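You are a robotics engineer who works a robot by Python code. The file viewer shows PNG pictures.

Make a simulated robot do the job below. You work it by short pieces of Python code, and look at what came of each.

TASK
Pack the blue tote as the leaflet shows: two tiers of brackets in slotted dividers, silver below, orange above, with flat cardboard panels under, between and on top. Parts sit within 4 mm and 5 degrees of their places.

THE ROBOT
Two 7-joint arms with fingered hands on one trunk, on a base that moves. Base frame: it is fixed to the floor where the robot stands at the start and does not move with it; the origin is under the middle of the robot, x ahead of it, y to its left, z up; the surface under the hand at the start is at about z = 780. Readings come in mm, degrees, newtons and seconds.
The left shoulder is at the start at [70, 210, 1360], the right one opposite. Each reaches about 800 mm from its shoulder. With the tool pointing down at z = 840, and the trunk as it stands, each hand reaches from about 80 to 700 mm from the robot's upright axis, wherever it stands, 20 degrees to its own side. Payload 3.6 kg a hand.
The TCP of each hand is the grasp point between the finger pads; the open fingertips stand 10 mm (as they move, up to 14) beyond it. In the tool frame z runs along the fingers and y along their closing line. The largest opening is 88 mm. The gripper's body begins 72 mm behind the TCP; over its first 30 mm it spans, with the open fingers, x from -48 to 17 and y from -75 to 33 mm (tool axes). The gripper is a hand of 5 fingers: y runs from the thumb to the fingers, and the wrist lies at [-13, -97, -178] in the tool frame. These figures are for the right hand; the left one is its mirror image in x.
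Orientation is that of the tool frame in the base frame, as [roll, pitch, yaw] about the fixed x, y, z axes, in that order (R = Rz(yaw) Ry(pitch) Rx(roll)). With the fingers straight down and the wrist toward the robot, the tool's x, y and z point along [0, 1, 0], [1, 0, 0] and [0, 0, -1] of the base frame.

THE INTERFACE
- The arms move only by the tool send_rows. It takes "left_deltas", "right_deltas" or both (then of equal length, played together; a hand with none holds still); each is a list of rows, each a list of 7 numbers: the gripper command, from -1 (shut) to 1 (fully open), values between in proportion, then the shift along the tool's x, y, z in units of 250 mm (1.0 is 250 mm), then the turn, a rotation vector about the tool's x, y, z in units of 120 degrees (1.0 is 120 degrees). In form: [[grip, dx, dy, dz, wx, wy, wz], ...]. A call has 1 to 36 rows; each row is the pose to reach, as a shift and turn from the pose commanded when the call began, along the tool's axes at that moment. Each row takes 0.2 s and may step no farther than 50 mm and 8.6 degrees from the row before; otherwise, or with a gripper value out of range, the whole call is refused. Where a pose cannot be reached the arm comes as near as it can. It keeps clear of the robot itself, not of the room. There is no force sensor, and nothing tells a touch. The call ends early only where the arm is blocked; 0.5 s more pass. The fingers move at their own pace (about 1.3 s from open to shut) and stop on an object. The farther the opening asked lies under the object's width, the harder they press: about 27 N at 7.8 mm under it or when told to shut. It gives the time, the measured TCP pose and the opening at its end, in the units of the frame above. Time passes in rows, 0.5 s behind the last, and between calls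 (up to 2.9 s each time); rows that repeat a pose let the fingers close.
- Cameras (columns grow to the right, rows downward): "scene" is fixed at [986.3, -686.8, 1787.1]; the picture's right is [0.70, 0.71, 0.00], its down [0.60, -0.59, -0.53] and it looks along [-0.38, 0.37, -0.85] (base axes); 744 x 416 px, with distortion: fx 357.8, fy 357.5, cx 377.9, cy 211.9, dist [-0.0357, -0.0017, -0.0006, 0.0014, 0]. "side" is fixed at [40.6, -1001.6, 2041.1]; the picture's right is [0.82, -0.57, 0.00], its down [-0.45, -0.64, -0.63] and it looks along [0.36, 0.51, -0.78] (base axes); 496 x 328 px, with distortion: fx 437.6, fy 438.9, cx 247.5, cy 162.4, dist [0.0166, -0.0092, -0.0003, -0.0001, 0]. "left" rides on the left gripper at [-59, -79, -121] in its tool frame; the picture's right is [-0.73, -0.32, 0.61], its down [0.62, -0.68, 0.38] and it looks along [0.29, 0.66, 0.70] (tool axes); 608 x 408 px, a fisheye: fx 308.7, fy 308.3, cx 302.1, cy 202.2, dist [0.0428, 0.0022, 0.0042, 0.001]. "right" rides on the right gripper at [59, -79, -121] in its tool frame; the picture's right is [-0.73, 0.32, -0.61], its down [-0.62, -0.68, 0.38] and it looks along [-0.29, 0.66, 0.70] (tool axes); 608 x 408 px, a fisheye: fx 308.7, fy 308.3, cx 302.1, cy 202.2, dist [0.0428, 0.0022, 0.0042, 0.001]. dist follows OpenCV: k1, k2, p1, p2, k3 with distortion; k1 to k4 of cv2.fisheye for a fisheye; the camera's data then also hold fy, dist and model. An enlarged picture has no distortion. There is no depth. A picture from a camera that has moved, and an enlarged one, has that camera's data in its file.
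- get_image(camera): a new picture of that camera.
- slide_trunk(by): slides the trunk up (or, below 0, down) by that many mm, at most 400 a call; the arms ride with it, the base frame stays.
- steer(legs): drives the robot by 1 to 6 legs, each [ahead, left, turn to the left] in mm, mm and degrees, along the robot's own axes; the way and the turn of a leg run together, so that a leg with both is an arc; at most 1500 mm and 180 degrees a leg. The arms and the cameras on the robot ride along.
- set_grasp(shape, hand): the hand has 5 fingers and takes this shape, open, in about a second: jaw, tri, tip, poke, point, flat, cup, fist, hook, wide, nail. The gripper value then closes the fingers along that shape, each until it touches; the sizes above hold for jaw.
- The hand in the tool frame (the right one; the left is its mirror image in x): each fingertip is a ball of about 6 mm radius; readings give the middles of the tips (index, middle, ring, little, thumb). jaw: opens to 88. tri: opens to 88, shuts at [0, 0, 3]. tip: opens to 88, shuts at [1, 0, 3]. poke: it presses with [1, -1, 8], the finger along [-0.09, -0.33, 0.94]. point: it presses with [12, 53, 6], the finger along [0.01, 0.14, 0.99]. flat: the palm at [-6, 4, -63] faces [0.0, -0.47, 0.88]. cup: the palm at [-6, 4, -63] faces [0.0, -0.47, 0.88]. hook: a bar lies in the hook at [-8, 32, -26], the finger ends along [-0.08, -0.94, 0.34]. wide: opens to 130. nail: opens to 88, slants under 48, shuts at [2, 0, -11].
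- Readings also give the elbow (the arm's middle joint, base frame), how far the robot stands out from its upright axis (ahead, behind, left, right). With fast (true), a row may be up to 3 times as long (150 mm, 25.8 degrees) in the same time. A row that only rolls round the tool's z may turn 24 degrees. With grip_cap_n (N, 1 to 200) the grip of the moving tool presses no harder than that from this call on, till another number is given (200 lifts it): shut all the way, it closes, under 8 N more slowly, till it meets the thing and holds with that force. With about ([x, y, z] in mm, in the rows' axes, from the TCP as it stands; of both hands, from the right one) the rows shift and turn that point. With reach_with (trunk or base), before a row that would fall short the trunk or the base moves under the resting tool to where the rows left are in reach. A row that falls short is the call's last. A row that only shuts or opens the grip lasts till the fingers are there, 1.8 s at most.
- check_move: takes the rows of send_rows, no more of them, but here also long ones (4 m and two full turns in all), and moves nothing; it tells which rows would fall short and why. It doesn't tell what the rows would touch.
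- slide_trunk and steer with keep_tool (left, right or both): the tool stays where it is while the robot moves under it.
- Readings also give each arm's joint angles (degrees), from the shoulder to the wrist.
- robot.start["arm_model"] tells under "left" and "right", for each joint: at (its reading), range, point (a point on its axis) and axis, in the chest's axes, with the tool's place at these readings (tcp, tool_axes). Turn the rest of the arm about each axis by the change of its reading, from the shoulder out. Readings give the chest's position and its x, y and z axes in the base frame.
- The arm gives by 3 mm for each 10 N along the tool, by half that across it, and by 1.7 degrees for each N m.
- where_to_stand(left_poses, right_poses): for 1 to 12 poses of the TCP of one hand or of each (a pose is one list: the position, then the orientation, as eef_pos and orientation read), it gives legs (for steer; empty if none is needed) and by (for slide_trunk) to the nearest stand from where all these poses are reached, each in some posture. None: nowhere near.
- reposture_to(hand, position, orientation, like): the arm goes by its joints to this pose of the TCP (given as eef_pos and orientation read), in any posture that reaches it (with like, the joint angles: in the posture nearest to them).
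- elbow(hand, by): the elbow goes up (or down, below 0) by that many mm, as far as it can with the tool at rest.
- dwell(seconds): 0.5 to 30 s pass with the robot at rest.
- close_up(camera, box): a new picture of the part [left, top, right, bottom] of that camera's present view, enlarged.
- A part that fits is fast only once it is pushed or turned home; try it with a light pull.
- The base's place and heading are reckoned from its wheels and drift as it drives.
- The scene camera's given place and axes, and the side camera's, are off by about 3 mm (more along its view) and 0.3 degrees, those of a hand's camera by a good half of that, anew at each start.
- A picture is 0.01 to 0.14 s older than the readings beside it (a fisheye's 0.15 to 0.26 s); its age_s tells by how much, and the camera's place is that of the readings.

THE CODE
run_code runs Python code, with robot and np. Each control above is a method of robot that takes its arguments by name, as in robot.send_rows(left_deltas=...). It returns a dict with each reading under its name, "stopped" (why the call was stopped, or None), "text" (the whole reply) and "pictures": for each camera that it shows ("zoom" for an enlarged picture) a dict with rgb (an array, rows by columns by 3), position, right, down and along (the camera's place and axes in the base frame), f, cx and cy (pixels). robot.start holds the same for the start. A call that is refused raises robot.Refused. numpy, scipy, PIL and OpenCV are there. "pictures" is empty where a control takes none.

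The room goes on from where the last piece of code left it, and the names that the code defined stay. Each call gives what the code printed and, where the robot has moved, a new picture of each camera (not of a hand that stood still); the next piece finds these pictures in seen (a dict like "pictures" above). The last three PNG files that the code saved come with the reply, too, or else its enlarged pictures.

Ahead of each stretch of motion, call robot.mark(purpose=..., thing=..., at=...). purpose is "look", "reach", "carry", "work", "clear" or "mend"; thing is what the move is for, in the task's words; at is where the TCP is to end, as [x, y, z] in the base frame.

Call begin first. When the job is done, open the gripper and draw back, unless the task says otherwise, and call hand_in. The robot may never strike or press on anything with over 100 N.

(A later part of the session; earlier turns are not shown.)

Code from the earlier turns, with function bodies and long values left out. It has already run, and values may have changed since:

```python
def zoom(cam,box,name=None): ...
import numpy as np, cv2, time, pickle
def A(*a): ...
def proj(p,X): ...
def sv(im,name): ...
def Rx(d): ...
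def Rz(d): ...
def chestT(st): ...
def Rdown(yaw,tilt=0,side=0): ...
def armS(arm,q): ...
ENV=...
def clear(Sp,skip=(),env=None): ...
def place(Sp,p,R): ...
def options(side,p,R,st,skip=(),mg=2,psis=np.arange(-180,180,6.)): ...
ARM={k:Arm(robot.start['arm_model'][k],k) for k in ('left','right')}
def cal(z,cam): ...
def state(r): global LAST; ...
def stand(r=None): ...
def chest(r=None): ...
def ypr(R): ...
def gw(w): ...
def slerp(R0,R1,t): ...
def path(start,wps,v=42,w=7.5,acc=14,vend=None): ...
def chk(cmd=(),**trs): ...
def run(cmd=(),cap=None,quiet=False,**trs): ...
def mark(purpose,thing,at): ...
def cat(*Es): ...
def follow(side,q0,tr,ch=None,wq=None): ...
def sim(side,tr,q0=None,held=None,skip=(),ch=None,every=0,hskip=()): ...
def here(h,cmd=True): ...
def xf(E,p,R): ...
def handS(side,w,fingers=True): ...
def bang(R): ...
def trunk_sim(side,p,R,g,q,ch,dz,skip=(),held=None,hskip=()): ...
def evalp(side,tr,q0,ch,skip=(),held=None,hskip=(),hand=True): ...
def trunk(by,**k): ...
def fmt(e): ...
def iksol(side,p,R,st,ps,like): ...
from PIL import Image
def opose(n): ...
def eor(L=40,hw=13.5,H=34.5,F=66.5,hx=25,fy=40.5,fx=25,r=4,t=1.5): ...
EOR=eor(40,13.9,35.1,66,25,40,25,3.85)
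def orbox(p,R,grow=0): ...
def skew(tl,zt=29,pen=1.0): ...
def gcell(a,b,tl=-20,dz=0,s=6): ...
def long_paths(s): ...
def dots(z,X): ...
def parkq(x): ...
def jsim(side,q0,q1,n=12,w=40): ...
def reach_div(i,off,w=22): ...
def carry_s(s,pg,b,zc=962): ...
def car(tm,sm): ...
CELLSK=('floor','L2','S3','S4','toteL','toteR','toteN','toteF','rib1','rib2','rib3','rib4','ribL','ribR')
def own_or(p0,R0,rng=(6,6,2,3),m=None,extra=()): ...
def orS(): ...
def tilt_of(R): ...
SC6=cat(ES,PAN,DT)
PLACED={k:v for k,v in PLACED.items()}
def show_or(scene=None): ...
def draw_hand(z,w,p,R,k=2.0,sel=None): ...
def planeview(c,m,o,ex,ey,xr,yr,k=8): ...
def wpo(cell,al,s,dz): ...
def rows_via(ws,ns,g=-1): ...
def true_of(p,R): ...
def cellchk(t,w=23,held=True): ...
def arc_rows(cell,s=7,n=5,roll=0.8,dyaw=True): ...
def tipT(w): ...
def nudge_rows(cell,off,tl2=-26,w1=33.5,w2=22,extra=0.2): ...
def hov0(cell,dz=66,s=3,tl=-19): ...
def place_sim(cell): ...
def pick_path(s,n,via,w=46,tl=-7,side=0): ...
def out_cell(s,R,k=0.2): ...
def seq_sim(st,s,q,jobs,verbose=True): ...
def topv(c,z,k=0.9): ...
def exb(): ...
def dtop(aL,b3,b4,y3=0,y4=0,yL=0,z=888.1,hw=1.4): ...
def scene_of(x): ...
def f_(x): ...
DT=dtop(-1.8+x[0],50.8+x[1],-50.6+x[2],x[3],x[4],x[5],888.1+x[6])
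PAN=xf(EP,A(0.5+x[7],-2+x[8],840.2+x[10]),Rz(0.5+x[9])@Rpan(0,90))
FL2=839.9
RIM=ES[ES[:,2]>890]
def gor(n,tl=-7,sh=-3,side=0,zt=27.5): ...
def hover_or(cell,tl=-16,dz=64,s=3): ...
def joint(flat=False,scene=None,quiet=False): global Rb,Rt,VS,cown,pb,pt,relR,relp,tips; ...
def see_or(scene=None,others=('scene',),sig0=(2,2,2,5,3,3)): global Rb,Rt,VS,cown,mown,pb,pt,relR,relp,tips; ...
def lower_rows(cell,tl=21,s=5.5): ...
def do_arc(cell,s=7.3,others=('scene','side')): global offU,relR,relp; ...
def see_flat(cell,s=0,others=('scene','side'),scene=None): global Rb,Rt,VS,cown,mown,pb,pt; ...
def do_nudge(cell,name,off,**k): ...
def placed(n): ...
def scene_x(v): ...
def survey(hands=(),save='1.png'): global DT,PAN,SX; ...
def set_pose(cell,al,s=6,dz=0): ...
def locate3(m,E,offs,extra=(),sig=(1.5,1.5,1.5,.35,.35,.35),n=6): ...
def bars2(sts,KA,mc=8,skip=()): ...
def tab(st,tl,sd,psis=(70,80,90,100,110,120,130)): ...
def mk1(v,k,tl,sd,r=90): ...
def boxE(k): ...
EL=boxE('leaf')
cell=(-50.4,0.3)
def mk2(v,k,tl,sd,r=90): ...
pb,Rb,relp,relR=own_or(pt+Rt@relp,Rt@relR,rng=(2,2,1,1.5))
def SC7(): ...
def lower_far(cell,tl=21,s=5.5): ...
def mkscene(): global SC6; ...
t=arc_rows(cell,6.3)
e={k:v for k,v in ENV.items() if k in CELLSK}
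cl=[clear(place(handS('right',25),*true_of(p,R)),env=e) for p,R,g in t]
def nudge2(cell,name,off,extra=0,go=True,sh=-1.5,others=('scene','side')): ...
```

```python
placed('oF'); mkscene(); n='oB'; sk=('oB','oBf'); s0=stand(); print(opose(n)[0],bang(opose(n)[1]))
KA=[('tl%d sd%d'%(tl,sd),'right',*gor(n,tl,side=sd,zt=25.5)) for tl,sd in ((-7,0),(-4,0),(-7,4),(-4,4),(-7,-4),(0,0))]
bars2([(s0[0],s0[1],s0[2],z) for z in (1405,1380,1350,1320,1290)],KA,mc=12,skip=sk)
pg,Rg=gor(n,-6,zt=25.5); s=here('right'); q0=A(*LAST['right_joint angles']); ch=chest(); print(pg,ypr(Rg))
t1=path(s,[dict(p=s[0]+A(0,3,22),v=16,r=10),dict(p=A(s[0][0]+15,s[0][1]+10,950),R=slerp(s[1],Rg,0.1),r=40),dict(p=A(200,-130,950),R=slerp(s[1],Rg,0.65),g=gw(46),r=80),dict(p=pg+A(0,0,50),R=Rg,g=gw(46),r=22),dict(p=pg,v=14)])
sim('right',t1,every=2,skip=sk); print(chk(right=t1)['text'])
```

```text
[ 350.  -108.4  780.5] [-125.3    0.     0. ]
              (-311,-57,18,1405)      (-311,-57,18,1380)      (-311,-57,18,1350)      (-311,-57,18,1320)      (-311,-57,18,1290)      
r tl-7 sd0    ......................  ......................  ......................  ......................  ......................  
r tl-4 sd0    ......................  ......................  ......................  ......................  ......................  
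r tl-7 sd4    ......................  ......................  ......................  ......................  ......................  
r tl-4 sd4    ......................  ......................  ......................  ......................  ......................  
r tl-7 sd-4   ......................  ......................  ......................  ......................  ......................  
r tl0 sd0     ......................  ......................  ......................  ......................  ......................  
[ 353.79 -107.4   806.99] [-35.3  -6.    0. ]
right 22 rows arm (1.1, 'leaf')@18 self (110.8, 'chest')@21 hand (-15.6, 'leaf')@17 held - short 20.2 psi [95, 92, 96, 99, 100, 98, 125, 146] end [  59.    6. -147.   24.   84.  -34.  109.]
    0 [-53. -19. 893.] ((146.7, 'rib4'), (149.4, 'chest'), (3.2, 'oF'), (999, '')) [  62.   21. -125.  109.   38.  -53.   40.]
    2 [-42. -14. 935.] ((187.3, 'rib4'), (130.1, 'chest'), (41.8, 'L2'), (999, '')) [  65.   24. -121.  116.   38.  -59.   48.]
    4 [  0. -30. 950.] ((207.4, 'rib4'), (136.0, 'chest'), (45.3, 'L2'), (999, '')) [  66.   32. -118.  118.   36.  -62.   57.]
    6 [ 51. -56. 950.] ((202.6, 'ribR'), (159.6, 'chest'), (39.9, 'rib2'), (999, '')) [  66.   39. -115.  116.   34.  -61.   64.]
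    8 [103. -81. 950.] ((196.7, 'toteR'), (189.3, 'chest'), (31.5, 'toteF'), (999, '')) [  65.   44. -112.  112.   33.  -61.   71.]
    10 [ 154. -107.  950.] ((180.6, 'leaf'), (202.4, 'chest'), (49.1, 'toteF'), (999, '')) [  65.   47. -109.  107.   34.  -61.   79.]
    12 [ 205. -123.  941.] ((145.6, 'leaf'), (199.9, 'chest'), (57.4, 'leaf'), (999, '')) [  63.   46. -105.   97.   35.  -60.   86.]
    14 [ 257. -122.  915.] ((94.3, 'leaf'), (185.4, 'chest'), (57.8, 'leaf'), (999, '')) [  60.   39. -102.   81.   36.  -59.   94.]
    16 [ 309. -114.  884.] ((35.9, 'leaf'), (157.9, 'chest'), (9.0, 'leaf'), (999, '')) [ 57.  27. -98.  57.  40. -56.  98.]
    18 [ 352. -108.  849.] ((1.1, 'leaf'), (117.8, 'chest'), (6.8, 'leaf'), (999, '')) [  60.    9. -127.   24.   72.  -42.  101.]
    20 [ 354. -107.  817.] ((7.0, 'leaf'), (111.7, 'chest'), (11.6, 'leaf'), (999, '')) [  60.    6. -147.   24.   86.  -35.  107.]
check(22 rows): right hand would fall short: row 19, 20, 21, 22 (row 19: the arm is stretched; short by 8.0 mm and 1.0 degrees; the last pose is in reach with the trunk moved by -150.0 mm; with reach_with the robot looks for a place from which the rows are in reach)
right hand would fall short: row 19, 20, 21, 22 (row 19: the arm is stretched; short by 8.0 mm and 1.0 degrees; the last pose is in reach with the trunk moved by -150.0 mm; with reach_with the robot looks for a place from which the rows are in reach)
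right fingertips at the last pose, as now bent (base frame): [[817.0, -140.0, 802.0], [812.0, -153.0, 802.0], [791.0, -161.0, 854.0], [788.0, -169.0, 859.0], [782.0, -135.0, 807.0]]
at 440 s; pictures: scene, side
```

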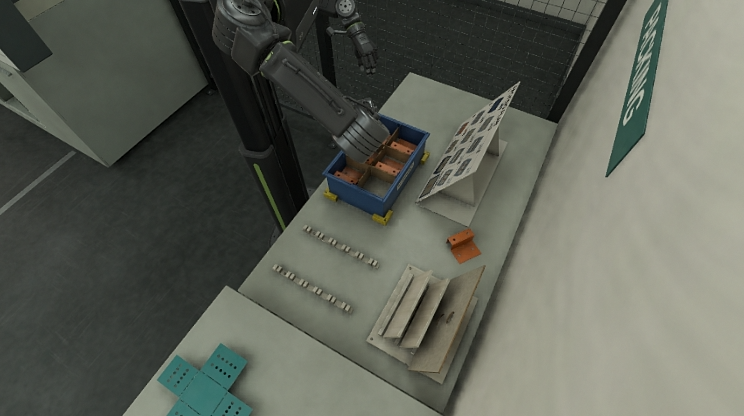

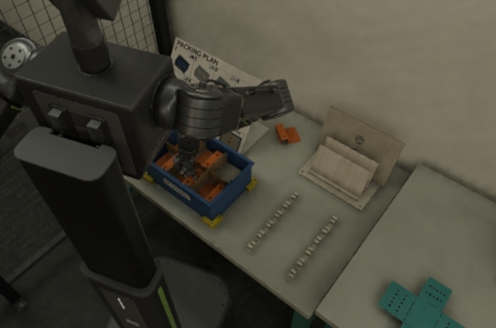

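```python
e_={k:v for k,v in ENV.items() if k in CELLSK}; c_=(50.4,-100.6)
def incell(tl,sd,sh,TLC=20,s=5):
    pk2,_,_=skew(-TLC,28); return clear(place(handS('right',25),A(c_[0]+sh,c_[1]-26+s,FL2)+pk2+A(0,2.2,0),Rx(-(TLC+tl))@Rdown(90,tl,sd)),env=e_)
for tl in (-4,-7,-12):
    for sd,sh in ((0,-3),(4,-5),(8,-8),(10,-10),(12,-10),(14,-12)):
        p,R=gor('oB',tl,sh=sh,side=sd,zt=25.5); row=[]
        for z in (1400,1360,1330,1300):
            o=options('right',p,R,(s0[0],s0[1],s0[2],z),sk,mg=2,psis=np.array((40,60,80,100,120),float)); o=[x for x in o if x[1][5]<0]
            row.append(' '.join('%d:%d'%(x[0],x[2][0]) for x in o)+(' q4 %d'%o[0][1][3] if o else '-'))
        print(tl,sd,sh,'hand',clear(place(handS('right',46),p,R),sk+('table',)),'cell',incell(tl,sd,sh),' | '.join(row))
```

```text
-4 0 -3 hand (10.0, 'leaf') cell (6.7, 'toteR') - | - | 40:-33 60:-31 80:-29 100:-27 120:-26 q4 32 | 40:-33 60:-31 80:-28 100:-26 120:-25 q4 45
-4 4 -5 hand (14.0, 'leaf') cell (5.3, 'toteF') - | - | 40:-23 60:-21 80:-19 100:-17 120:-15 q4 38 | 40:-24 60:-21 80:-18 100:-16 120:-15 q4 49
-4 8 -8 hand (18.0, 'leaf') cell (4.1, 'toteF') - | 40:-14 60:-13 80:-11 100:-10 120:-8 q4 22 | 40:-15 60:-12 80:-10 100:-8 120:-7 q4 41 | 40:-15 60:-13 80:-10 100:-7 120:-8 q4 52
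-4 10 -10 hand (19.9, 'leaf') cell (4.1, 'toteF') - | 40:-11 60:-9 80:-7 100:-5 120:-4 q4 25 | 40:-12 60:-9 80:-6 100:-4 120:-4 q4 43 | 40:-12 60:-9 80:-6 100:-4 120:-5 q4 53
-4 12 -10 hand (18.2, 'leaf') cell (1.9, 'toteF') - | 40:-6 60:-3 80:-1 100:0 120:1 q4 29 | 40:-6 60:-3 80:-1 100:1 120:0 q4 45 | 40:-7 60:-4 80:-1 100:1 120:-1 q4 55
-4 14 -12 hand (16.0, 'leaf') cell (1.5, 'toteF') - | 40:-2 60:0 80:1 100:4 120:4 q4 31 | 40:-3 60:0 80:2 100:4 120:2 q4 46 | 40:-3 60:0 80:2 100:4 120:1 q4 55
-7 0 -3 hand (16.4, 'leaf') cell (6.7, 'toteR') - | - | 40:-30 60:-29 80:-27 100:-26 120:-25 q4 29 | 40:-31 60:-29 80:-26 100:-24 120:-23 q4 43
-7 4 -5 hand (20.1, 'leaf') cell (5.3, 'toteF') - | - | 40:-21 60:-19 80:-17 100:-15 120:-14 q4 35 | 40:-21 60:-19 80:-17 100:-14 120:-12 q4 47
-7 8 -8 hand (23.8, 'leaf') cell (4.1, 'toteF') - | 40:-13 60:-12 80:-10 100:-10 120:-9 q4 16 | 40:-13 60:-11 80:-8 100:-6 120:-4 q4 39 | 40:-13 60:-11 80:-8 100:-5 120:-3 q4 50
-7 10 -10 hand (25.6, 'leaf') cell (4.1, 'toteF') - | 40:-9 60:-8 80:-6 100:-5 120:-4 q4 21 | 40:-10 60:-7 80:-5 100:-2 120:0 q4 41 | 40:-10 60:-7 80:-4 100:-2 120:0 q4 51
-7 12 -10 hand (22.5, 'leaf') cell (1.9, 'toteF') - | 40:-4 60:-2 80:0 100:1 120:2 q4 26 | 40:-4 60:-2 80:0 100:3 120:5 q4 43 | 40:-5 60:-2 80:0 100:3 120:5 q4 53
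-7 14 -12 hand (20.4, 'leaf') cell (1.5, 'toteF') - | 40:-1 60:1 80:3 100:5 120:6 q4 28 | 40:-1 60:1 80:4 100:6 120:8 q4 44 | 40:-1 60:1 80:4 100:7 120:7 q4 54
-12 0 -3 hand (27.6, 'leaf') cell (6.7, 'toteR') - | - | 40:-23 60:-22 80:-21 100:-21 120:-20 q4 18 | 40:-23 60:-21 80:-20 100:-18 120:-17 q4 38
-12 4 -5 hand (30.9, 'leaf') cell (5.3, 'toteF') - | - | 40:-15 60:-13 80:-12 100:-11 120:-10 q4 29 | 40:-15 60:-13 80:-11 100:-9 120:-8 q4 43
-12 8 -8 hand (34.2, 'leaf') cell (4.1, 'toteF') - | - | 40:-7 60:-6 80:-4 100:-2 120:-1 q4 34 | 40:-7 60:-5 80:-3 100:-1 120:0 q4 46
-12 10 -10 hand (33.6, 'leaf') cell (4.1, 'toteF') - | - | 40:-4 60:-2 80:0 100:1 120:2 q4 36 | 40:-4 60:-2 80:0 100:2 120:4 q4 48
-12 12 -10 hand (30.5, 'leaf') cell (1.9, 'toteF') - | - | 40:0 60:2 80:4 100:6 120:8 q4 38 | 40:0 60:2 80:5 100:7 120:9 q4 50
-12 14 -12 hand (28.5, 'leaf') cell (1.5, 'toteF') - | 40:3 60:4 80:5 100:6 120:7 q4 18 | 40:3 60:5 80:8 100:10 120:12 q4 40 | 40:3 60:6 80:8 100:11 120:13 q4 51
at 440 s; pictures: none, as the robot has not moved
```

```python
def gor2(n,tl,sh,sd,dy,zt=25.5,pose_=None):
    p,R=pose_ or opose(n); pk_,Rk_,w=skew(tl,zt); Rz_=Rz(bang(R)[0]); return p+Rz_@(A(sh,0,0)+Rz(dy)@(pk_+A(0,2.2,0))),Rz_@Rz(dy)@Rdown(90,tl,sd)
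def incell2(tl,sd,sh,dy,TLC=20,s=5):
    pk2,_,_=skew(-TLC,28); return clear(place(handS('right',25),A(c_[0]+sh,c_[1]-26+s,FL2)+pk2+A(0,2.2,0),Rx(-(TLC+tl))@Rz(dy)@Rdown(90,tl,sd)),env=e_)
for dy in (10,15,20,25):
    for tl,sd,sh in ((-7,4,-4),(-7,7,-6),(-7,10,-7)):
        p,R=gor2('oB',tl,sh,sd,dy); row=[]
        for z in (1400,1380,1360,1330):
            o=options('right',p,R,(s0[0],s0[1],s0[2],z),sk,mg=2,psis=np.array((60,80,100,120),float)); o=[x for x in o if x[1][5]<0]
            row.append(' '.join('%d:%d'%(x[0],x[2][0]) for x in o)+(' q4 %d'%o[0][1][3] if o else '-'))
        print(dy,tl,sd,sh,'hand',clear(place(handS('right',54),p,R),sk+('table',)),'cell',incell2(tl,sd,sh,0)[0],incell2(tl,sd,sh,dy)[0],' | '.join(row))
S=armS(ARM['right'],A(*LAST['right_joint angles'])); print(S[:,3].round(0)); print(handS('right',46).round(0))
```

```text
10 -7 4 -4 hand (19.3, 'leaf') cell 4.3 7.0 - | - | 60:-6 80:-5 100:-4 120:-3 q4 19 | 60:-5 80:-3 100:-1 120:0 q4 40
10 -7 7 -6 hand (16.4, 'leaf') cell 3.3 6.5 - | - | 60:0 80:2 100:3 120:4 q4 24 | 60:0 80:3 100:5 120:8 q4 42
10 -7 10 -7 hand (13.2, 'leaf') cell 1.2 4.2 - | - | 60:8 80:10 100:12 120:13 q4 29 | 60:8 80:11 100:13 120:16 q4 44
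15 -7 4 -4 hand (13.2, 'leaf') cell 4.3 7.0 - | - | 60:0 80:1 100:2 120:3 q4 23 | 60:0 80:2 100:5 120:7 q4 41
15 -7 7 -6 hand (10.9, 'leaf') cell 3.3 6.6 - | - | 60:6 80:8 100:10 120:11 q4 26 | 60:7 80:9 100:12 120:14 q4 43
15 -7 10 -7 hand (8.1, 'leaf') cell 1.2 6.2 - | - | 60:14 80:16 100:18 120:20 q4 29 | 60:14 80:17 100:20 120:23 q4 45
20 -7 4 -4 hand (7.5, 'leaf') cell 4.3 6.9 - | - | 60:5 80:7 100:8 120:10 q4 25 | 60:6 80:8 100:11 120:13 q4 42
20 -7 7 -6 hand (5.7, 'leaf') cell 3.3 6.6 - | - | 60:12 80:14 100:16 120:17 q4 27 | 60:13 80:15 100:18 120:21 q4 43
20 -7 10 -7 hand (3.5, 'leaf') cell 1.2 6.3 - | - | 60:20 80:22 100:24 120:26 q4 29 | 60:20 80:23 100:26 120:29 q4 45
25 -7 4 -4 hand (2.1, 'leaf') cell 4.3 6.9 - | - | 60:11 80:13 100:14 120:16 q4 26 | 60:12 80:14 100:17 120:19 q4 43
25 -7 7 -6 hand (0.8, 'leaf') cell 3.3 6.6 - | - | 60:18 80:19 100:21 120:23 q4 27 | 60:19 80:21 100:24 120:27 q4 43
25 -7 10 -7 hand (0.1, 'leaf') cell 1.2 6.3 - | - | 60:25 80:27 100:29 120:31 q4 29 | 60:26 80:29 100:32 120:35 q4 44
[55. 55. 55. 55. 55. 55. 55. 55. 55. 55. 58. 58. 58. 42. 42. 42. 42. 42. 42. 42. 42. 42. 42. 42. 42. 50. 50. 50.]
[[ -27.   20.  -67.    8.]
 [ -27.   20.  -62.    8.]
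 [ -26.   19.  -57.    8.]
 [ -26.   19.  -52.    8.]
 [ -26.   18.  -47.    8.]
 [ -26.   18.  -42.    8.]
 [ -25.   17.  -37.    8.]
 [ -25.   17.  -32.    8.]
 [ -25.   17.  -32.    8.]
 [ -24.   13.  -34.    8.]
 [ -24.    8.  -35.    8.]
 [ -23.    4.  -37.    8.]
 [ -23.   -1.  -38.    8.]
 [ -22.   -5.  -40.    8.]
 [ -41.   12.  -64.    8.]
 [ -40.   12.  -59.    8.]
 [ -39.   12.  -54.    8.]
 [ -39.   12.  -48.    8.]
 [ -38.   12.  -43.    8.]
 [ -37.   12.  -38.    8.]
 [ -37.   12.  -38.    7.]
 [ -36.    8.  -40.    7.]
 [ -35.    4.  -42.    7.]
 [ -33.    1.  -43.    7.]
 [ -32.   -3.  -45.    7.]
 [ -31.   -7.  -47.    7.]
 [  10.   17.  -67.    8.]
 [  10.   19.  -63.    8.]
 [  10.   22.  -58.    8.]
 [   9.   24.  -54.    8.]
 [   9.   27.  -49.    8.]
 [   9.   29.  -45.    8.]
 [   9.   31.  -40.    8.]
 [   9.   34.  -36.    8.]
 [   9.   36.  -31.    8.]
 [   9.   36.  -31.    8.]
 [   9.   35.  -27.    8.]
 [   8.   34.  -22.    8.]
 [   8.   33.  -18.    7.]
 [   8.   32.  -14.    7.]
 [   8.   31.   -9.    7.]
 [   8.   30.   -5.    7.]
 [   8.   29.   -1.    7.]
 [   8.   28.    4.    6.]
 [ -10.   22.  -68.    8.]
 [ -10.   24.  -64.    8.]
 [ -10.   27.  -60.    8.]
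 [ -10.   29.  -56.    8.]
 [  -9.   32.  -51.    8.]
 [  -9.   34.  -47.    8.]
 [  -9.   36.  -43.    8.]
 [  -9.   39.  -39.    8.]
 [  -9.   41.  -35.    8.]
 [  -9.   44.  -31.    8.]
 [  -9.   44.  -31.    8.]
 [  -8.   42.  -26.    8.]
 [  -8.   40.  -22.    8.]
 [  -8.   38.  -18.    7.]
 [  -8.   36.  -14.    7.]
 [  -8.   34.   -9.    7.]
 [  -8.   32.   -5.    7.]
 [  -8.   30.   -1.    7.]
 [  -8.   28.    4.    6.]
 [  -3.  -25.  -75.   15.]
 [  -3.  -28.  -66.   14.]
 [  -2.  -30.  -58.   13.]
 [  -2.  -33.  -49.   12.]
 [  -2.  -35.  -41.   11.]
 [  -2.  -35.  -41.   10.]
 [  -1.  -34.  -35.   10.]
 [  -1.  -34.  -30.    9.]
 [  -1.  -33.  -24.    9.]
 [  -1.  -32.  -19.    8.]
 [  -1.  -31.  -13.    8.]
 [  -0.  -31.   -8.    7.]
 [  -0.  -30.   -2.    7.]
 [   0.  -29.    3.    6.]
 [   3.   14.  -72.   14.]
 [   2.    5.  -78.   15.]
 [   1.   -4.  -83.   15.]
 [   1.  -13.  -88.   16.]
 [  -0.  -22.  -94.   17.]
 [  -1.  -31. -100.   17.]
 [  -2.  -40. -105.   18.]
 [ -15.   14.  -72.   14.]
 [ -15.    5.  -78.   15.]
 [ -15.   -4.  -83.   15.]
 [ -15.  -13.  -88.   16.]
 [ -15.  -22.  -94.   17.]
 [ -15.  -31. -100.   17.]
 [ -14.  -40. -105.   18.]
 [ -33.   14.  -72.   14.]
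 [ -32.    5.  -78.   15.]
 [ -31.   -4.  -83.   15.]
 [ -30.  -13.  -88.   16.]
 [ -29.  -22.  -94.   17.]
 [ -28.  -31. -100.   17.]
 [ -27.  -40. -105.   18.]
 [ -13.  -52. -118.   36.]
 [ -13.  -70. -142.   36.]
 [  61.  -84. -126.   13.]
 [  64.  -90. -132.   13.]
 [  66.  -95. -138.   13.]
 [  61.  -90. -132.    7.]
 [  57.  -88. -132.    7.]
 [  54.  -85. -132.    7.]
 [  50.  -83. -131.    7.]
 [  46.  -81. -131.    7.]
 [  42.  -79. -131.    7.]
 [  39.  -76. -131.    7.]
 [  35.  -74. -131.    7.]
 [  31.  -72. -131.    7.]
 [  27.  -70. -130.    7.]
 [  24.  -67. -130.    7.]
 [  20.  -65. -130.    7.]]
at 440 s; pictures: none, as the robot has not moved
```

```python
def lastS(p,R):   # wrist spheres that ride with the tool
    return None
res=[]
for dy in (8,12,16,20,24):
    for tl in (-7,-10,-13,-16):
        for sd in (6,9,12,15):
            for sh in (-9,-6,-3):
                ci=min(incell2(-4,sd,sh,0)[0],incell2(-4,sd,sh,dy)[0]); cu=incell2(-4,sd,sh,dy)[0]
                if cu<2: continue
                p,R=gor2('oB',tl,sh,sd,dy); h=clear(place(handS('right',54),p,R),sk+('table',))[0]
                q=iksol('right',p,R,(s0[0],s0[1],s0[2],1320),105.,A(60,20,-110,45,50,-50,100))
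                if q is None: continue
                a_=clear(place(armS(ARM['right'],q),*chestT((s0[0],s0[1],s0[2],1320))),sk)[0]; res.append((min(h,a_),h,a_,ci,cu,dy,tl,sd,sh,int(q[3])))
res.sort(reverse=True); print('min hand arm cellSquared cellSkew dy tl sd sh q4')
for tl in (-7,-10,-13,-16):
    for r_ in [x for x in res if x[6]==tl and x[3]>=1.5][:3]: print(np.round(r_,1).tolist())
    for r_ in [x for x in res if x[6]==tl][:2]: print('   any',np.round(r_,1).tolist())
p,R=gor2('oB',-10,-7,10,16); S=place(handS('right',54),p,R); d=[clear(S[i:i+1],sk+('table',))[0] for i in range(len(S))]; i=int(np.argmin(d)); print(i,S[i].round(0),handS('right',54)[i].round(0),d[i]); print(ENV['leaf'],ENV['fin1'])
```

```text
min hand arm cellSquared cellSkew dy tl sd sh q4
[12.6, 13.3, 12.6, 4.1, 6.4, 12.0, -7.0, 9.0, -9.0, 47.0]
[10.9, 10.9, 11.6, 4.4, 6.7, 16.0, -7.0, 6.0, -6.0, 46.0]
[9.4, 13.9, 9.4, 1.7, 4.7, 12.0, -7.0, 6.0, -3.0, 47.0]
   any [13.7, 13.7, 16.2, 1.1, 2.6, 8.0, -7.0, 12.0, -9.0, 48.0]
   any [12.6, 13.3, 12.6, 4.1, 6.4, 12.0, -7.0, 9.0, -9.0, 47.0]
[14.8, 14.8, 17.5, 4.1, 6.3, 16.0, -10.0, 9.0, -9.0, 44.0]
[14.2, 14.8, 14.2, 1.7, 6.4, 16.0, -10.0, 6.0, -3.0, 44.0]
[12.9, 18.7, 12.9, 4.1, 6.4, 12.0, -10.0, 9.0, -9.0, 43.0]
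   any [17.1, 18.9, 17.1, 1.1, 2.6, 8.0, -10.0, 12.0, -9.0, 46.0]
   any [15.8, 17.2, 15.8, 1.2, 4.4, 12.0, -10.0, 9.0, -6.0, 45.0]
[17.7, 20.7, 17.7, 4.1, 6.3, 16.0, -13.0, 9.0, -9.0, 39.0]
[17.2, 17.2, 21.4, 4.1, 6.3, 20.0, -13.0, 9.0, -9.0, 39.0]
[16.7, 16.7, 18.1, 1.7, 6.6, 20.0, -13.0, 6.0, -3.0, 40.0]
   any [21.1, 21.1, 22.5, 1.1, 4.1, 12.0, -13.0, 12.0, -9.0, 42.0]
   any [19.2, 19.2, 20.5, 1.2, 5.9, 16.0, -13.0, 9.0, -6.0, 41.0]
[21.7, 23.7, 21.7, 4.1, 6.3, 20.0, -16.0, 9.0, -9.0, 33.0]
[20.7, 20.7, 24.6, 4.1, 6.3, 24.0, -16.0, 9.0, -9.0, 32.0]
[19.4, 19.4, 21.3, 1.7, 6.6, 24.0, -16.0, 6.0, -3.0, 33.0]
   any [25.0, 25.0, 27.2, 1.1, 5.4, 16.0, -16.0, 12.0, -9.0, 37.0]
   any [24.1, 24.3, 24.1, -1.6, 3.1, 16.0, -16.0, 9.0, -3.0, 37.0]
102 [306. -42. 967.  13.] [  66.  -95. -138.   13.] 12.8
(array([241.5, 165.5, 913. ]), array([  3., 210., 152.]), array([[ 0.87,  0.  ,  0.5 ],
       [ 0.  ,  1.  ,  0.  ],
       [-0.5 ,  0.  ,  0.87]])) (array([293.8 ,  38.7 , 879.84]), array([ 25. ,   3. , 107.5]), array([[ 0.96,  0.  , -0.27],
       [ 0.  ,  1.  ,  0.  ],
       [ 0.27,  0.  ,  0.96]]))
at 440 s; pictures: none, as the robot has not moved
```

```python
GP=dict(tl=-14,sh=-8,sd=9.5,dy=17,zt=27.5); DZ=85; pB,RB=opose('oB'); pg,Rg=gor2('oB',**GP); bk=RB[:,0]; print(pg,ypr(Rg),bk)
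s=here('right'); q0=A(*LAST['right_joint angles']); ch=chest(); ch2=(ch[0]-A(0,0,DZ),ch[1])
p1=pg+bk*62+A(0,0,42); p0=p1+A(0,0,DZ)
t1=path(s,[dict(p=s[0]+A(0,3,22),v=16,r=10),dict(p=A(s[0][0]+12,s[0][1]+8,952),R=slerp(s[1],Rg,0.08),r=40),dict(p=A(150,-150,955),R=slerp(s[1],Rg,0.6),g=gw(54),r=80),dict(p=p0,R=Rg,g=gw(54))])
q1=sim('right',t1,every=3,skip=sk); print(chk(right=t1)['text'][:200])
trunk_sim('right',p0,Rg,gw(54),q1,ch,-DZ); trunk_sim('left',*here('left'),A(*LAST['left_joint angles']),ch,-DZ)
t2=path((p1,Rg,gw(54)),[dict(p=pg+bk*12+A(0,0,5),v=18,r=10),dict(p=pg,v=10)]); q2=sim('right',t2,q0=q1,ch=ch2,every=1,skip=sk+('table',))
rp0,rR0=-(Rdown(90,-4,9.5).T@A(-8,2.4,25)),Rdown(90,-4,9.5).T
for nm,(rp,rR) in (('squared',(rp0,rR0)),('skew',(Rg.T@(pB-pg),Rg.T@RB))):
    hd=place(orS(),rp,rR); al=14; pp,RR=set_pose(c_,al,2,66); Rh=RR@rR.T; ph=pp-Rh@rp
    t3=path((pg,Rg,-1),[dict(p=pg+bk*6+A(0,0,14),v=14,r=8),dict(p=pg+bk*62+A(0,0,50),v=26,r=30),dict(p=A(200,-165,945),R=slerp(Rg,Rh,0.45),r=70),dict(p=ph+A(22,-4,14),R=slerp(Rg,Rh,0.95),r=20),dict(p=ph,R=Rh)],w=7,acc=10)
    print(nm); q3=sim('right',t3,q0=q2,ch=ch2,held=hd,skip=sk+('table',),hskip=sk+('table',))
    t4=path((ph,Rh,-1),[dict(p=ph+A(0,6,-60),R=Rx(-5)@Rh),dict(p=ph+A(0,-6,-85),R=Rx(-5)@Rh)],v=14); print(fmt(evalp('right',t4,q3,ch2,hand=False)))
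```

```text
[ 357.4  -102.79  806.17] [-18.3 -14.    9.5] [-0.58 -0.82  0.  ]
right 18 rows arm (111.0, 'leaf')@17 self (126.5, 'chest')@2 hand (3.3, 'oF')@0 held - short 0.0 psi [95, 95, 101, 105, 105, 104] end [  63.   43. -100.   70.   52.  -44.   90.]
    0 [-53. -19. 893.] ((146.8, 'rib4'), (149.5, 'chest'), (3.3, 'oF'), (999, '')) [  62.   21. -125.  109.   38.  -53.   40.]
    3 [-18. -29. 952.] ((209.0, 'rib4'), (130.1, 'chest'), (48.2, 'L2'), (999, '')) [  67.   31. -120.  119.   39.  -58.   51.]
    6 [ 56. -82. 954.] ((200.1, 'toteR'), (168.1, 'chest'), (40.3, 'rib2'), (999, '')) [  67.   47. -116.  118.   37.  -53.   59.]
    9 [ 130. -133.  954.] ((195.8, 'toteR'), (217.3, 'chest'), (49.7, 'toteF'), (999, '')) [  67.   56. -112.  111.   38.  -47.   68.]
    12 [ 213. -151.  947.] ((168.4, 'leaf'), (214.6, 'chest'), (79.1, 'toteF'), (999, '')) [  65.   54. -107.   97.   43.  -44.   79.]
    15 [ 297. -153.  936.] ((126.3, 'leaf'), (200.1, 'chest'), (77.6, 'leaf'), (999, '')) [  63.   46. -102.   77.   50.  -44.   89.]
check(18 rows): every row is in reach
every row is in reach
right fingertips at the last pose, as now bent (base frame): [[797.0, -188.0, 927.0], [796.0, -201.0, 925.0], [784.0, -223.0, 976.0], [784.0, -233.0, 980.0], [763.0, -194.0, 935.
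  trunk right -85 arm (86.9, 'leaf') hand (22.4, 'oB') held (999, '')
  trunk left -85 arm (230.9, 'toteN') hand (59.7, 'toteL') held (999, '')
right 5 rows arm (20.8, 'leaf')@4 self (150.4, 'chest')@4 hand (11.2, 'leaf')@2 held - short 0.0 psi [103, 102, 102, 101, 100] end [ 59.  23. -98.  38.  63. -38.  76.]
    0 [ 328. -145.  840.] ((75.1, 'leaf'), (188.0, 'chest'), (29.5, 'leaf'), (999, '')) [  62.   40. -100.   66.   53.  -43.   89.]
    1 [ 336. -133.  830.] ((59.3, 'leaf'), (179.5, 'chest'), (17.8, 'leaf'), (999, '')) [  62.   36. -100.   59.   55.  -42.   87.]
    2 [ 344. -122.  819.] ((44.0, 'leaf'), (169.7, 'chest'), (11.2, 'leaf'), (999, '')) [ 61.  31. -99.  52.  58. -40.  84.]
    3 [ 352. -110.  810.] ((29.6, 'leaf'), (158.4, 'chest'), (14.5, 'leaf'), (999, '')) [ 60.  26. -99.  44.  61. -38.  79.]
    4 [ 357. -103.  806.] ((20.8, 'leaf'), (150.4, 'chest'), (19.9, 'leaf'), (999, '')) [ 59.  23. -98.  38.  63. -38.  76.]
squared
right 22 rows arm (25.1, 'leaf')@0 self (157.6, 'chest')@0 hand (6.9, 'leaf')@1 held (6.8, 'rib2')@21 short 0.1 psi [100, 103, 105, 105, 104, 104, 103, 103] end [  78.   59. -115.  125.   73.  -47.    0.]
arm=(104.4, 'toteF') self=176.7 short=0.0 mg=21 jump=2 psi=107 q=[69, 50, -118, 112, 66, -42, 3]
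skew
right 24 rows arm (25.3, 'leaf')@0 self (157.8, 'chest')@0 hand (6.9, 'leaf')@1 held (6.8, 'rib2')@23 short 0.1 psi [101, 104, 105, 104, 103, 101] end [  79.   49. -113.  119.   82.  -60.  -13.]
arm=(99.2, 'toteF') self=188.3 short=0.0 mg=21 jump=2 psi=105 q=[70, 41, -117, 106, 77, -56, -14]
at 440 s; pictures: scene, side
```

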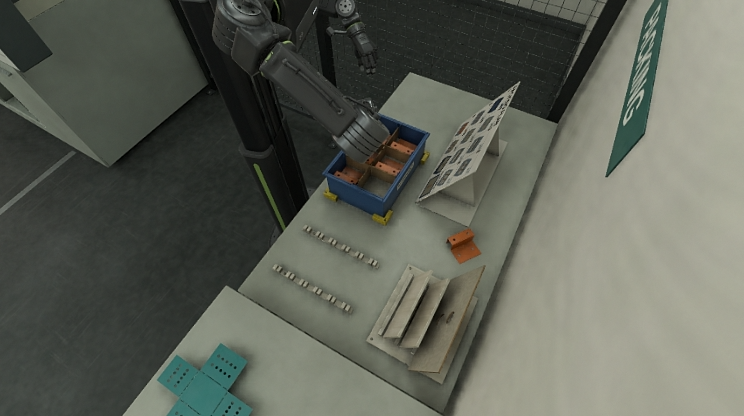

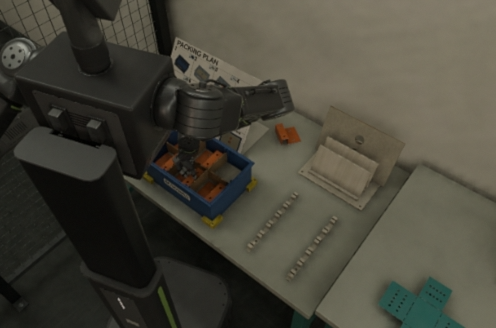

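```python
def dense(tr,k=3):
    o=[]
    for a_,b_ in zip(tr[:-1],tr[1:]):
        for t_ in np.linspace(0,1,k+1)[1:]: o.append((a_[0]+(b_[0]-a_[0])*t_,slerp(a_[1],b_[1],t_),b_[2]))
    return o
fl=RB[:,1]; res=[]; eB={k:ENV[k] for k in ('oB','oBf')}; eL={k:ENV[k] for k in ('leaf','fin1','leafbase')}
for ddy in (0,-8):
  for dtl in (0,-4,-7):
    for b1,f1 in ((10,4),(10,7),(20,7),(3,7)):
        Ra=gor2('oB',GP['tl']+dtl,GP['sh'],GP['sd'],GP['dy']+ddy,GP['zt'])[1]; pa=pg+bk*b1+fl*f1+A(0,0,23); p1=pa+A(0,-45,22)
        t2=path((p1,Ra,gw(56)),[dict(p=pa,R=Ra,v=18,r=10),dict(p=pg,R=Rg,v=10)]); d=dense([(p1,Ra,gw(56))]+t2); o=follow('right',q1,d,ch2)
        res.append((min(clear(place(handS('right',56),p,R),env=eL)[0] for p,R,g in d),min(clear(place(armS(ARM['right'],x[0]),*ch2),env=eL)[0] for x in o),min(clear(place(handS('right',56),p,R),env=eB)[0] for p,R,g in d),round(max(x[1] for x in o),1),ddy,dtl,b1,f1,len(t2)))
for r_ in sorted(res,key=lambda x:-min(x[0],x[1],x[2]*3)): print(r_)
```

```text
(17.6, 20.9, 4.6, np.float64(0.1), 0, -4, 10, 4, 6)
(19.1, 20.9, 4.6, np.float64(0.1), 0, -4, 10, 7, 6)
(18.0, 20.9, 4.6, np.float64(0.1), 0, -4, 20, 7, 7)
(19.9, 20.9, 4.6, np.float64(0.1), 0, -4, 3, 7, 6)
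(19.9, 21.0, 4.6, np.float64(0.1), 0, -7, 10, 4, 7)
(19.9, 21.0, 4.6, np.float64(0.1), 0, -7, 10, 7, 7)
(19.7, 21.0, 4.6, np.float64(0.1), 0, -7, 20, 7, 7)
(19.9, 21.0, 4.6, np.float64(0.1), 0, -7, 3, 7, 7)
(14.6, 20.8, 4.6, np.float64(0.1), -8, 0, 10, 4, 8)
(17.0, 20.8, 4.6, np.float64(0.1), -8, 0, 10, 7, 8)
(15.4, 20.8, 4.6, np.float64(0.1), -8, 0, 20, 7, 8)
(18.7, 20.8, 4.6, np.float64(0.1), -8, 0, 3, 7, 8)
(19.9, 20.8, 4.6, np.float64(0.1), -8, -4, 10, 4, 8)
(19.9, 20.8, 4.6, np.float64(0.1), -8, -4, 10, 7, 8)
(19.8, 20.8, 4.6, np.float64(0.1), -8, -4, 20, 7, 8)
(19.9, 20.8, 4.6, np.float64(0.1), -8, -4, 3, 7, 8)
(19.9, 20.9, 4.6, np.float64(0.1), -8, -7, 10, 4, 9)
(19.9, 20.9, 4.6, np.float64(0.1), -8, -7, 10, 7, 9)
(19.9, 20.9, 4.6, np.float64(0.1), -8, -7, 20, 7, 9)
(19.9, 20.9, 4.6, np.float64(0.1), -8, -7, 3, 7, 9)
(13.7, 20.8, 4.6, np.float64(0.1), 0, 0, 3, 7, 6)
(13.2, 20.8, 4.6, np.float64(0.1), 0, 0, 10, 7, 6)
(12.9, 20.8, 4.6, np.float64(0.1), 0, 0, 20, 7, 7)
(11.0, 20.8, 4.6, np.float64(0.1), 0, 0, 10, 4, 6)
at 440 s; pictures: none, as the robot has not moved
```

```python
Ra=gor2('oB',GP['tl']-5,GP['sh'],GP['sd'],GP['dy'],GP['zt'])[1]; pa=pg+bk*6+fl*6+A(0,0,23); p1=pa+A(0,-45,24); p0=p1+A(0,0,DZ); s=here('right')
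t1=path(s,[dict(p=s[0]+A(0,3,22),v=16,r=10),dict(p=A(s[0][0]+12,s[0][1]+8,954),R=slerp(s[1],Ra,0.08),r=40),dict(p=A(160,-150,960),R=slerp(s[1],Ra,0.6),g=gw(56),r=80),dict(p=p0,R=Ra,g=gw(56))])
e1=evalp('right',t1[3:],follow('right',q0,t1[:3],ch)[-1][0],ch); print(len(t1),fmt(e1)); q1=sim('right',t1); x=chk(right=t1)
trunk_sim('right',p0,Ra,gw(56),q1,ch,-DZ); assert 'every row is in reach' in x['text'] and e1['hand'][0]>25 and e1['arm'][0]>50
mark('reach','sixth orange bracket',pg); r=run(cmd=('right',),right=t1); q1=A(*LAST['right_joint angles']); trunk_sim('right',*here('right'),q1,chest(),-DZ)
survey(save='1.png'); p_,R_,rp_,rR_=own_or(*opose('oB'),rng=(8,8,3,4))
```

```text
19 arm=(103.2, 'leaf') self=128.8 hand=(54.4, 'pan3') short=0.0 mg=23 jump=9 psi=105 q=[65, 35, -101, 51, 74, -42, 69]
right 19 rows arm (103.2, 'leaf')@18 self (128.3, 'chest')@2 hand (2.6, 'oF')@0 held - short 0.0 psi [95, 95, 101, 105, 107, 106, 105] end [  65.   35. -101.   51.   74.  -42.   69.]
check(19 rows): every row is in reach
  trunk right -85 arm (78.3, 'leaf') hand (36.4, 'pan3') held (999, '')
t 445.2 stopped None stand [-311.7  -57.3   18.2 1403.8]
  right [ 359.3 -156.8  938.6] [-18.3 -19.2   9.4] w 53.5 q [  66.   36. -101.   53.   73.  -42.   70.] psi 105
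   err [ 0.5 -0.6  0.4] [-0.02  0.17 -0.  ]
  trunk right -85 arm (78.9, 'leaf') hand (36.4, 'pan3') held (999, '')
L2 -0.5 S3 50.3 S4 -50.0 top 887.2 | panel (0.1,-0.9) 0.28 z 840.5 cams [[0.1, 0.2, 0.6], [0.5, -0.2, 0.7]]
   oA [ -49.9 -100.5  840.1] 0.7
   oC [ 49.3  -1.  840.1] 0.8
   oD [-50.5 100.3 840.1] -0.1
   oE [ 50.6 100.7 840.1] -1.2
   oF [-49.1  -1.1 840.1] 0.7
grid [176, 176, 176, 175]
scores [167, 167, 167, 167] fit [-0.   -0.04  0.21 -0.03 -0.02 -0.01] sd [0.07 0.07 0.32 0.13 0.15 0.07] n [203] inl 0.86 med 0.29
[ 347.4 -107.   780.9] [-125.2    0.1   -0.1] TCP in bracket [ 33.2  38.  157.3] [106.9 -19.1   9.4] tips [[17.2, 65.6, 144.6], [30.9, 68.3, 142.6], [42.4, 6.1, 166.9]]
at 445 s; pictures: scene, right, side, 1.png, 0.png
```

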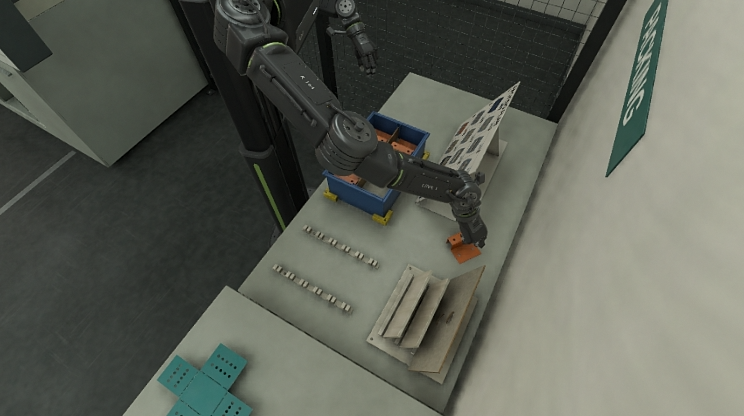

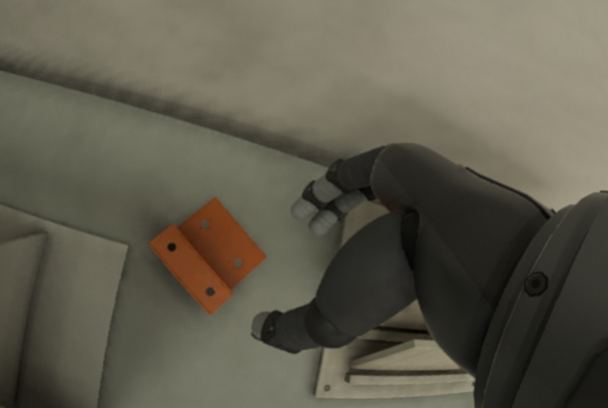

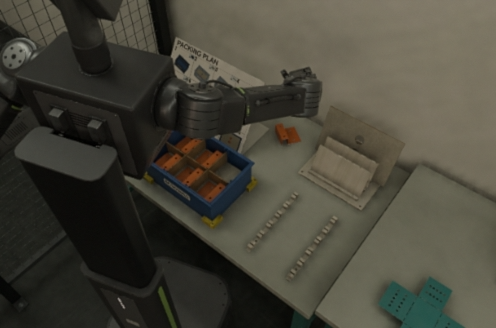

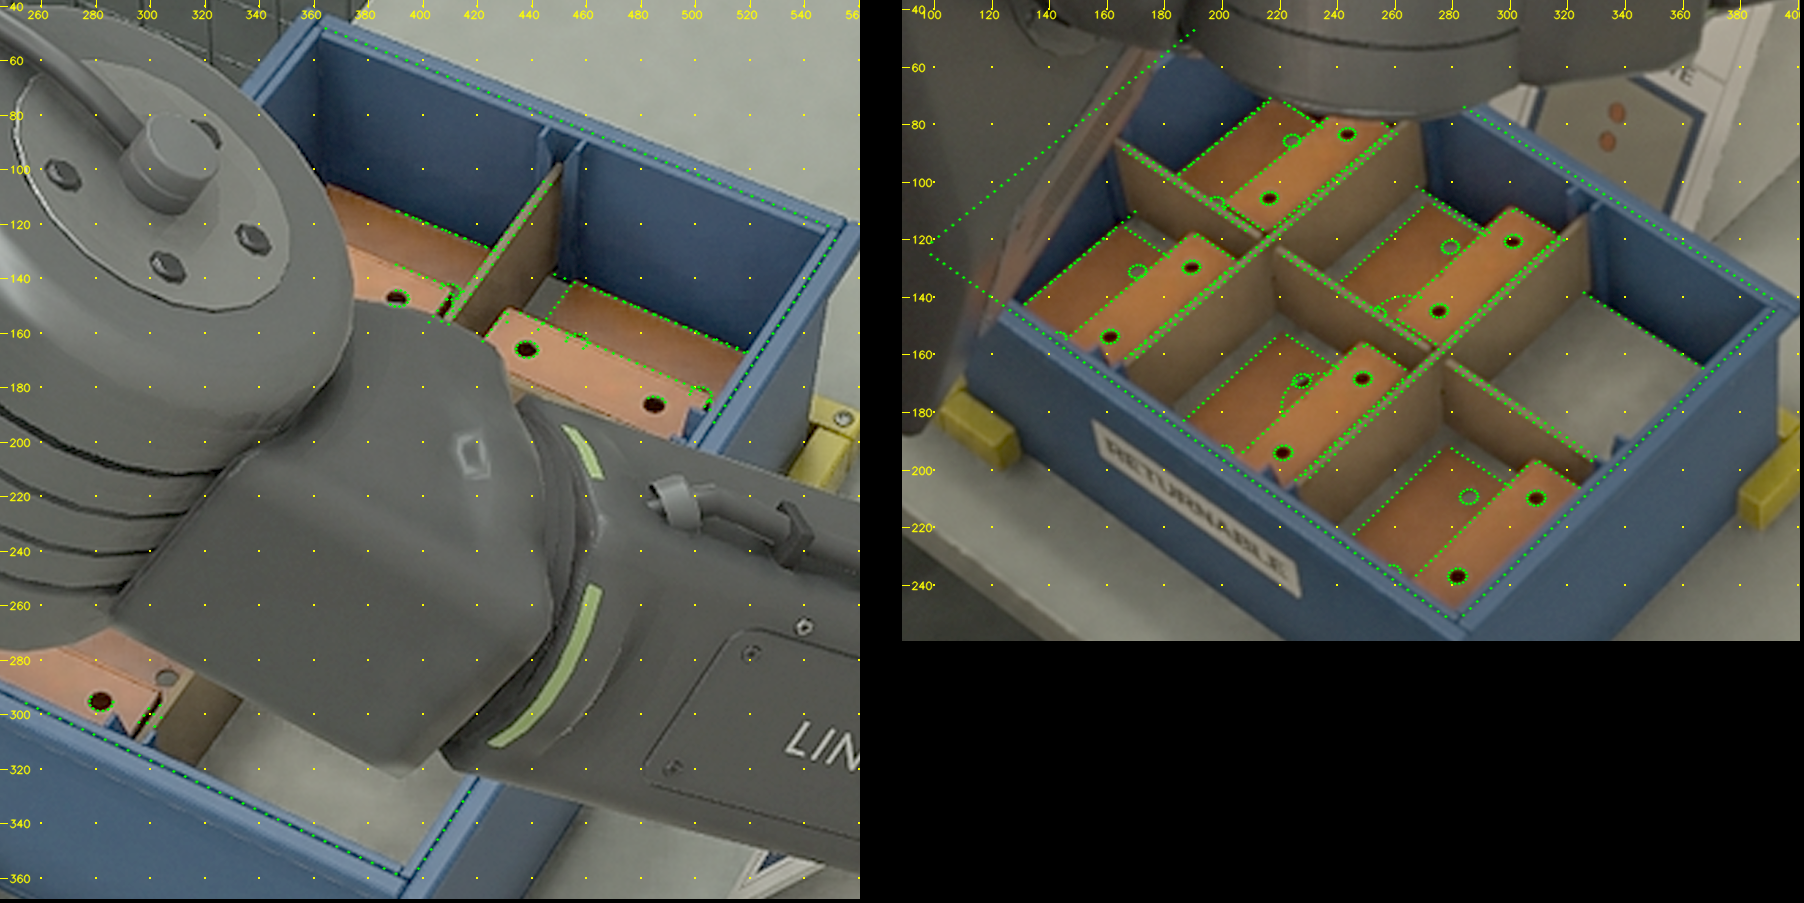

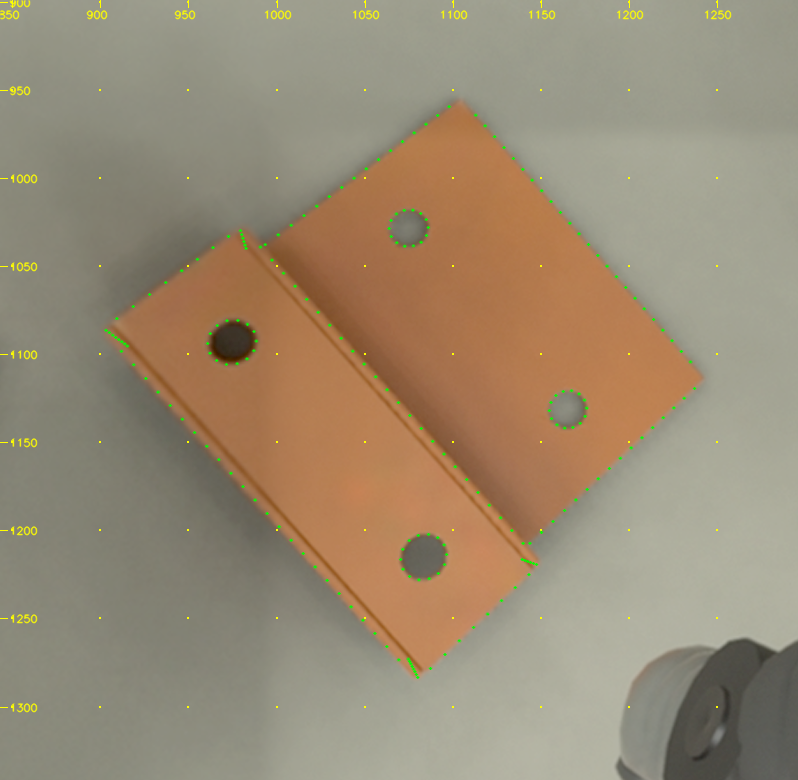

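```python
mark('reach','sixth orange bracket',pg); r=trunk(-DZ); p_,R_,rp_,rR_=own_or(p_,R_,rng=(5,5,3,3))
def showarm(cams=(('scene',[400,150,510,260]),('side',[215,55,325,165]),),fn='2.png'):
    ims=[]; q=A(*LAST['right_joint angles'])
    for cam,box in cams:
        z=cal(zoom(cam,box),cam); im=(255*(np.array(z['rgb'])/255.)**0.7).astype(np.uint8).copy()
        for u,v in proj(z,EL[:,:3]): cv2.circle(im,(int(round(u)),int(round(v))),1,(0,255,0),-1)
        S=np.vstack([place(armS(ARM['right'],q),*chest())[-6:],place(handS('right',LAST['right_width']),*here('right')[:2])[[98,99,100,101,102]]])
        for (u,v),s_ in zip(proj(z,S[:,:3]),S): cv2.circle(im,(int(round(u)),int(round(v))),int(s_[3]*z['f']/((s_[:3]-z['position'])@z['along'])),(255,255,0),1)
        ims.append(cv2.resize(im,None,fx=900/im.shape[0],fy=900/im.shape[0],interpolation=cv2.INTER_CUBIC))
    Image.fromarray(np.hstack(ims)).save(fn)
showarm()
```

```text
sync left [-176.2  224.7  917.1] [-28.48  13.59   0.06] read-cmd [-0.7 -1.   0.1]
sync right [ 360.1 -156.8  853.9] [-18.3  -18.98   9.53] read-cmd [ 0.3 -0.3  1.3]
None [-311.7  -57.3   18.2 1319.5] 446.8
grid [178, 177, 177, 140]
scores [153, 153, 112, 103] fit [-0.01  0.01 -0.08  0.04  0.01 -0.01] sd [0.05 0.05 0.18 0.1  0.11 0.05] n [198] inl 0.79 med 0.28
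[ 348.3 -108.5  780.6] [-125.2    0.3   -0.1] TCP in bracket [32.5 37.8 73.1] [106.9 -19.3   9.5] tips [[16.5, 65.4, 60.4], [30.2, 68.1, 58.4], [41.7, 6.0, 82.8]]
at 447 s; pictures: scene, right, left, side, 0.png
```

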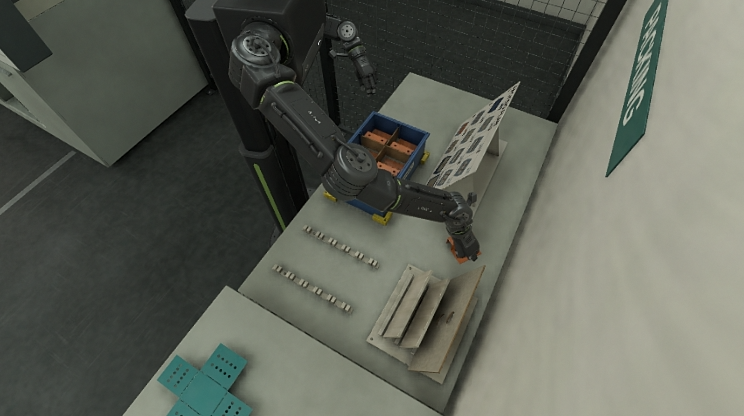

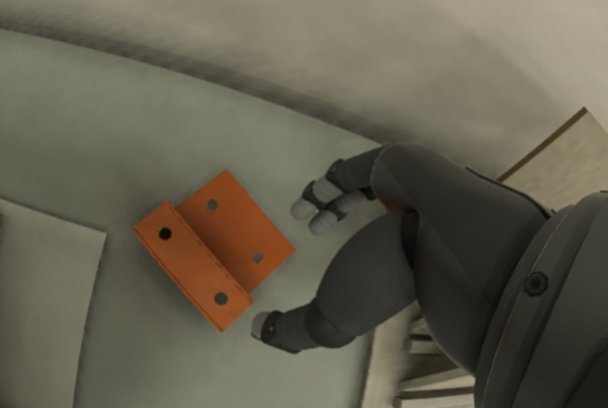

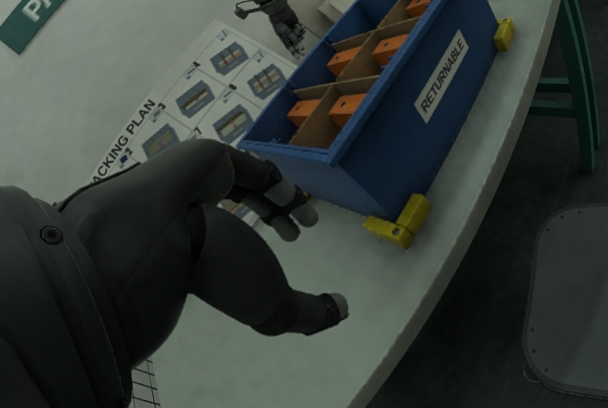

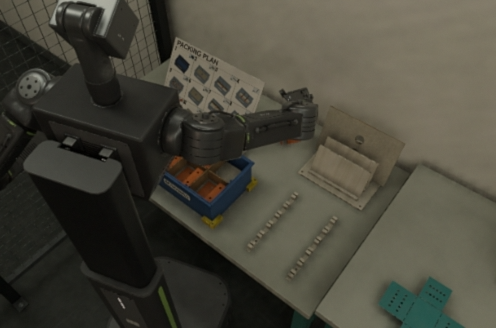

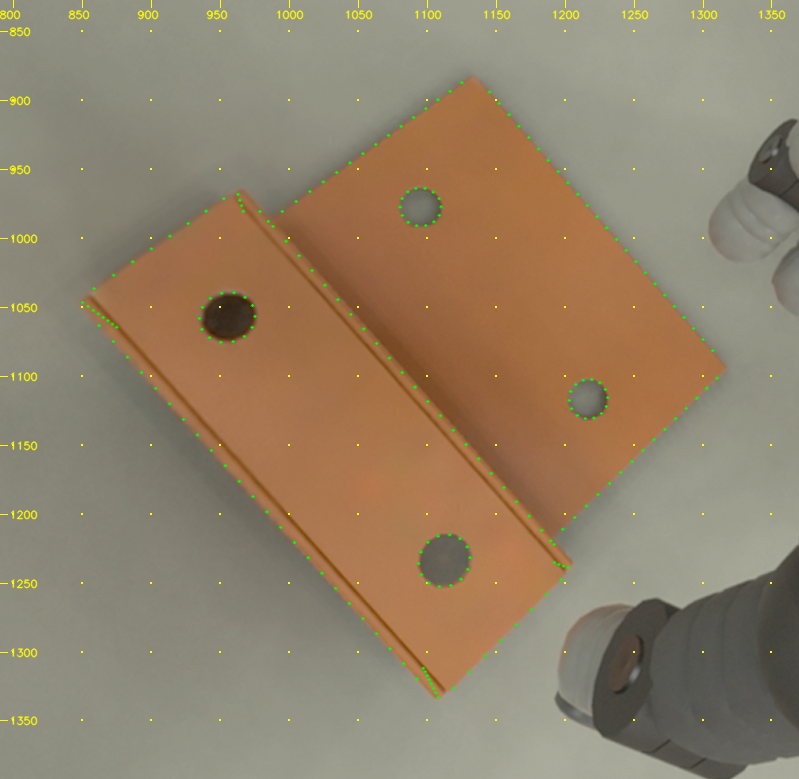

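```python
ims=[]; q=A(*LAST['right_joint angles'])
for cam,box in (('scene',[410,160,510,260]),('side',[230,60,330,160]),('left',[190,0,310,120])):
    z0=zoom(cam,box); z=cal(z0,cam); im=(255*(np.array(z0['rgb'])/255.)**0.65).astype(np.uint8).copy()
    for u,v in proj(z,EL[:,:3]): cv2.circle(im,(int(round(u)),int(round(v))),1,(0,255,0),-1)
    S=np.vstack([place(armS(ARM['right'],q),*chest())[[-4,-1]],place(handS('right',LAST['right_width']),*here('right')[:2])[[98,99,100,101,102]]])
    for (u,v),s_ in zip(proj(z,S[:,:3]),S): cv2.circle(im,(int(round(u)),int(round(v))),int(s_[3]*z['f']/((s_[:3]-z['position'])@z['along'])),(255,255,0),1)
    ims.append(cv2.resize(im,None,fx=620/im.shape[0],fy=620/im.shape[0],interpolation=cv2.INTER_CUBIC))
sv(Image.fromarray(np.hstack(ims)),'3.png') if False else Image.fromarray(np.hstack(ims)).save('3.png'); print(np.hstack(ims).shape)
```

```text
(620, 2675, 3)
at 447 s; pictures: none, as the robot has not moved
```

```python
for i,im in enumerate(ims): Image.fromarray(im).save('%d.png'%i)
```

```text
at 447 s; pictures: 0.png, 1.png, 2.png
```

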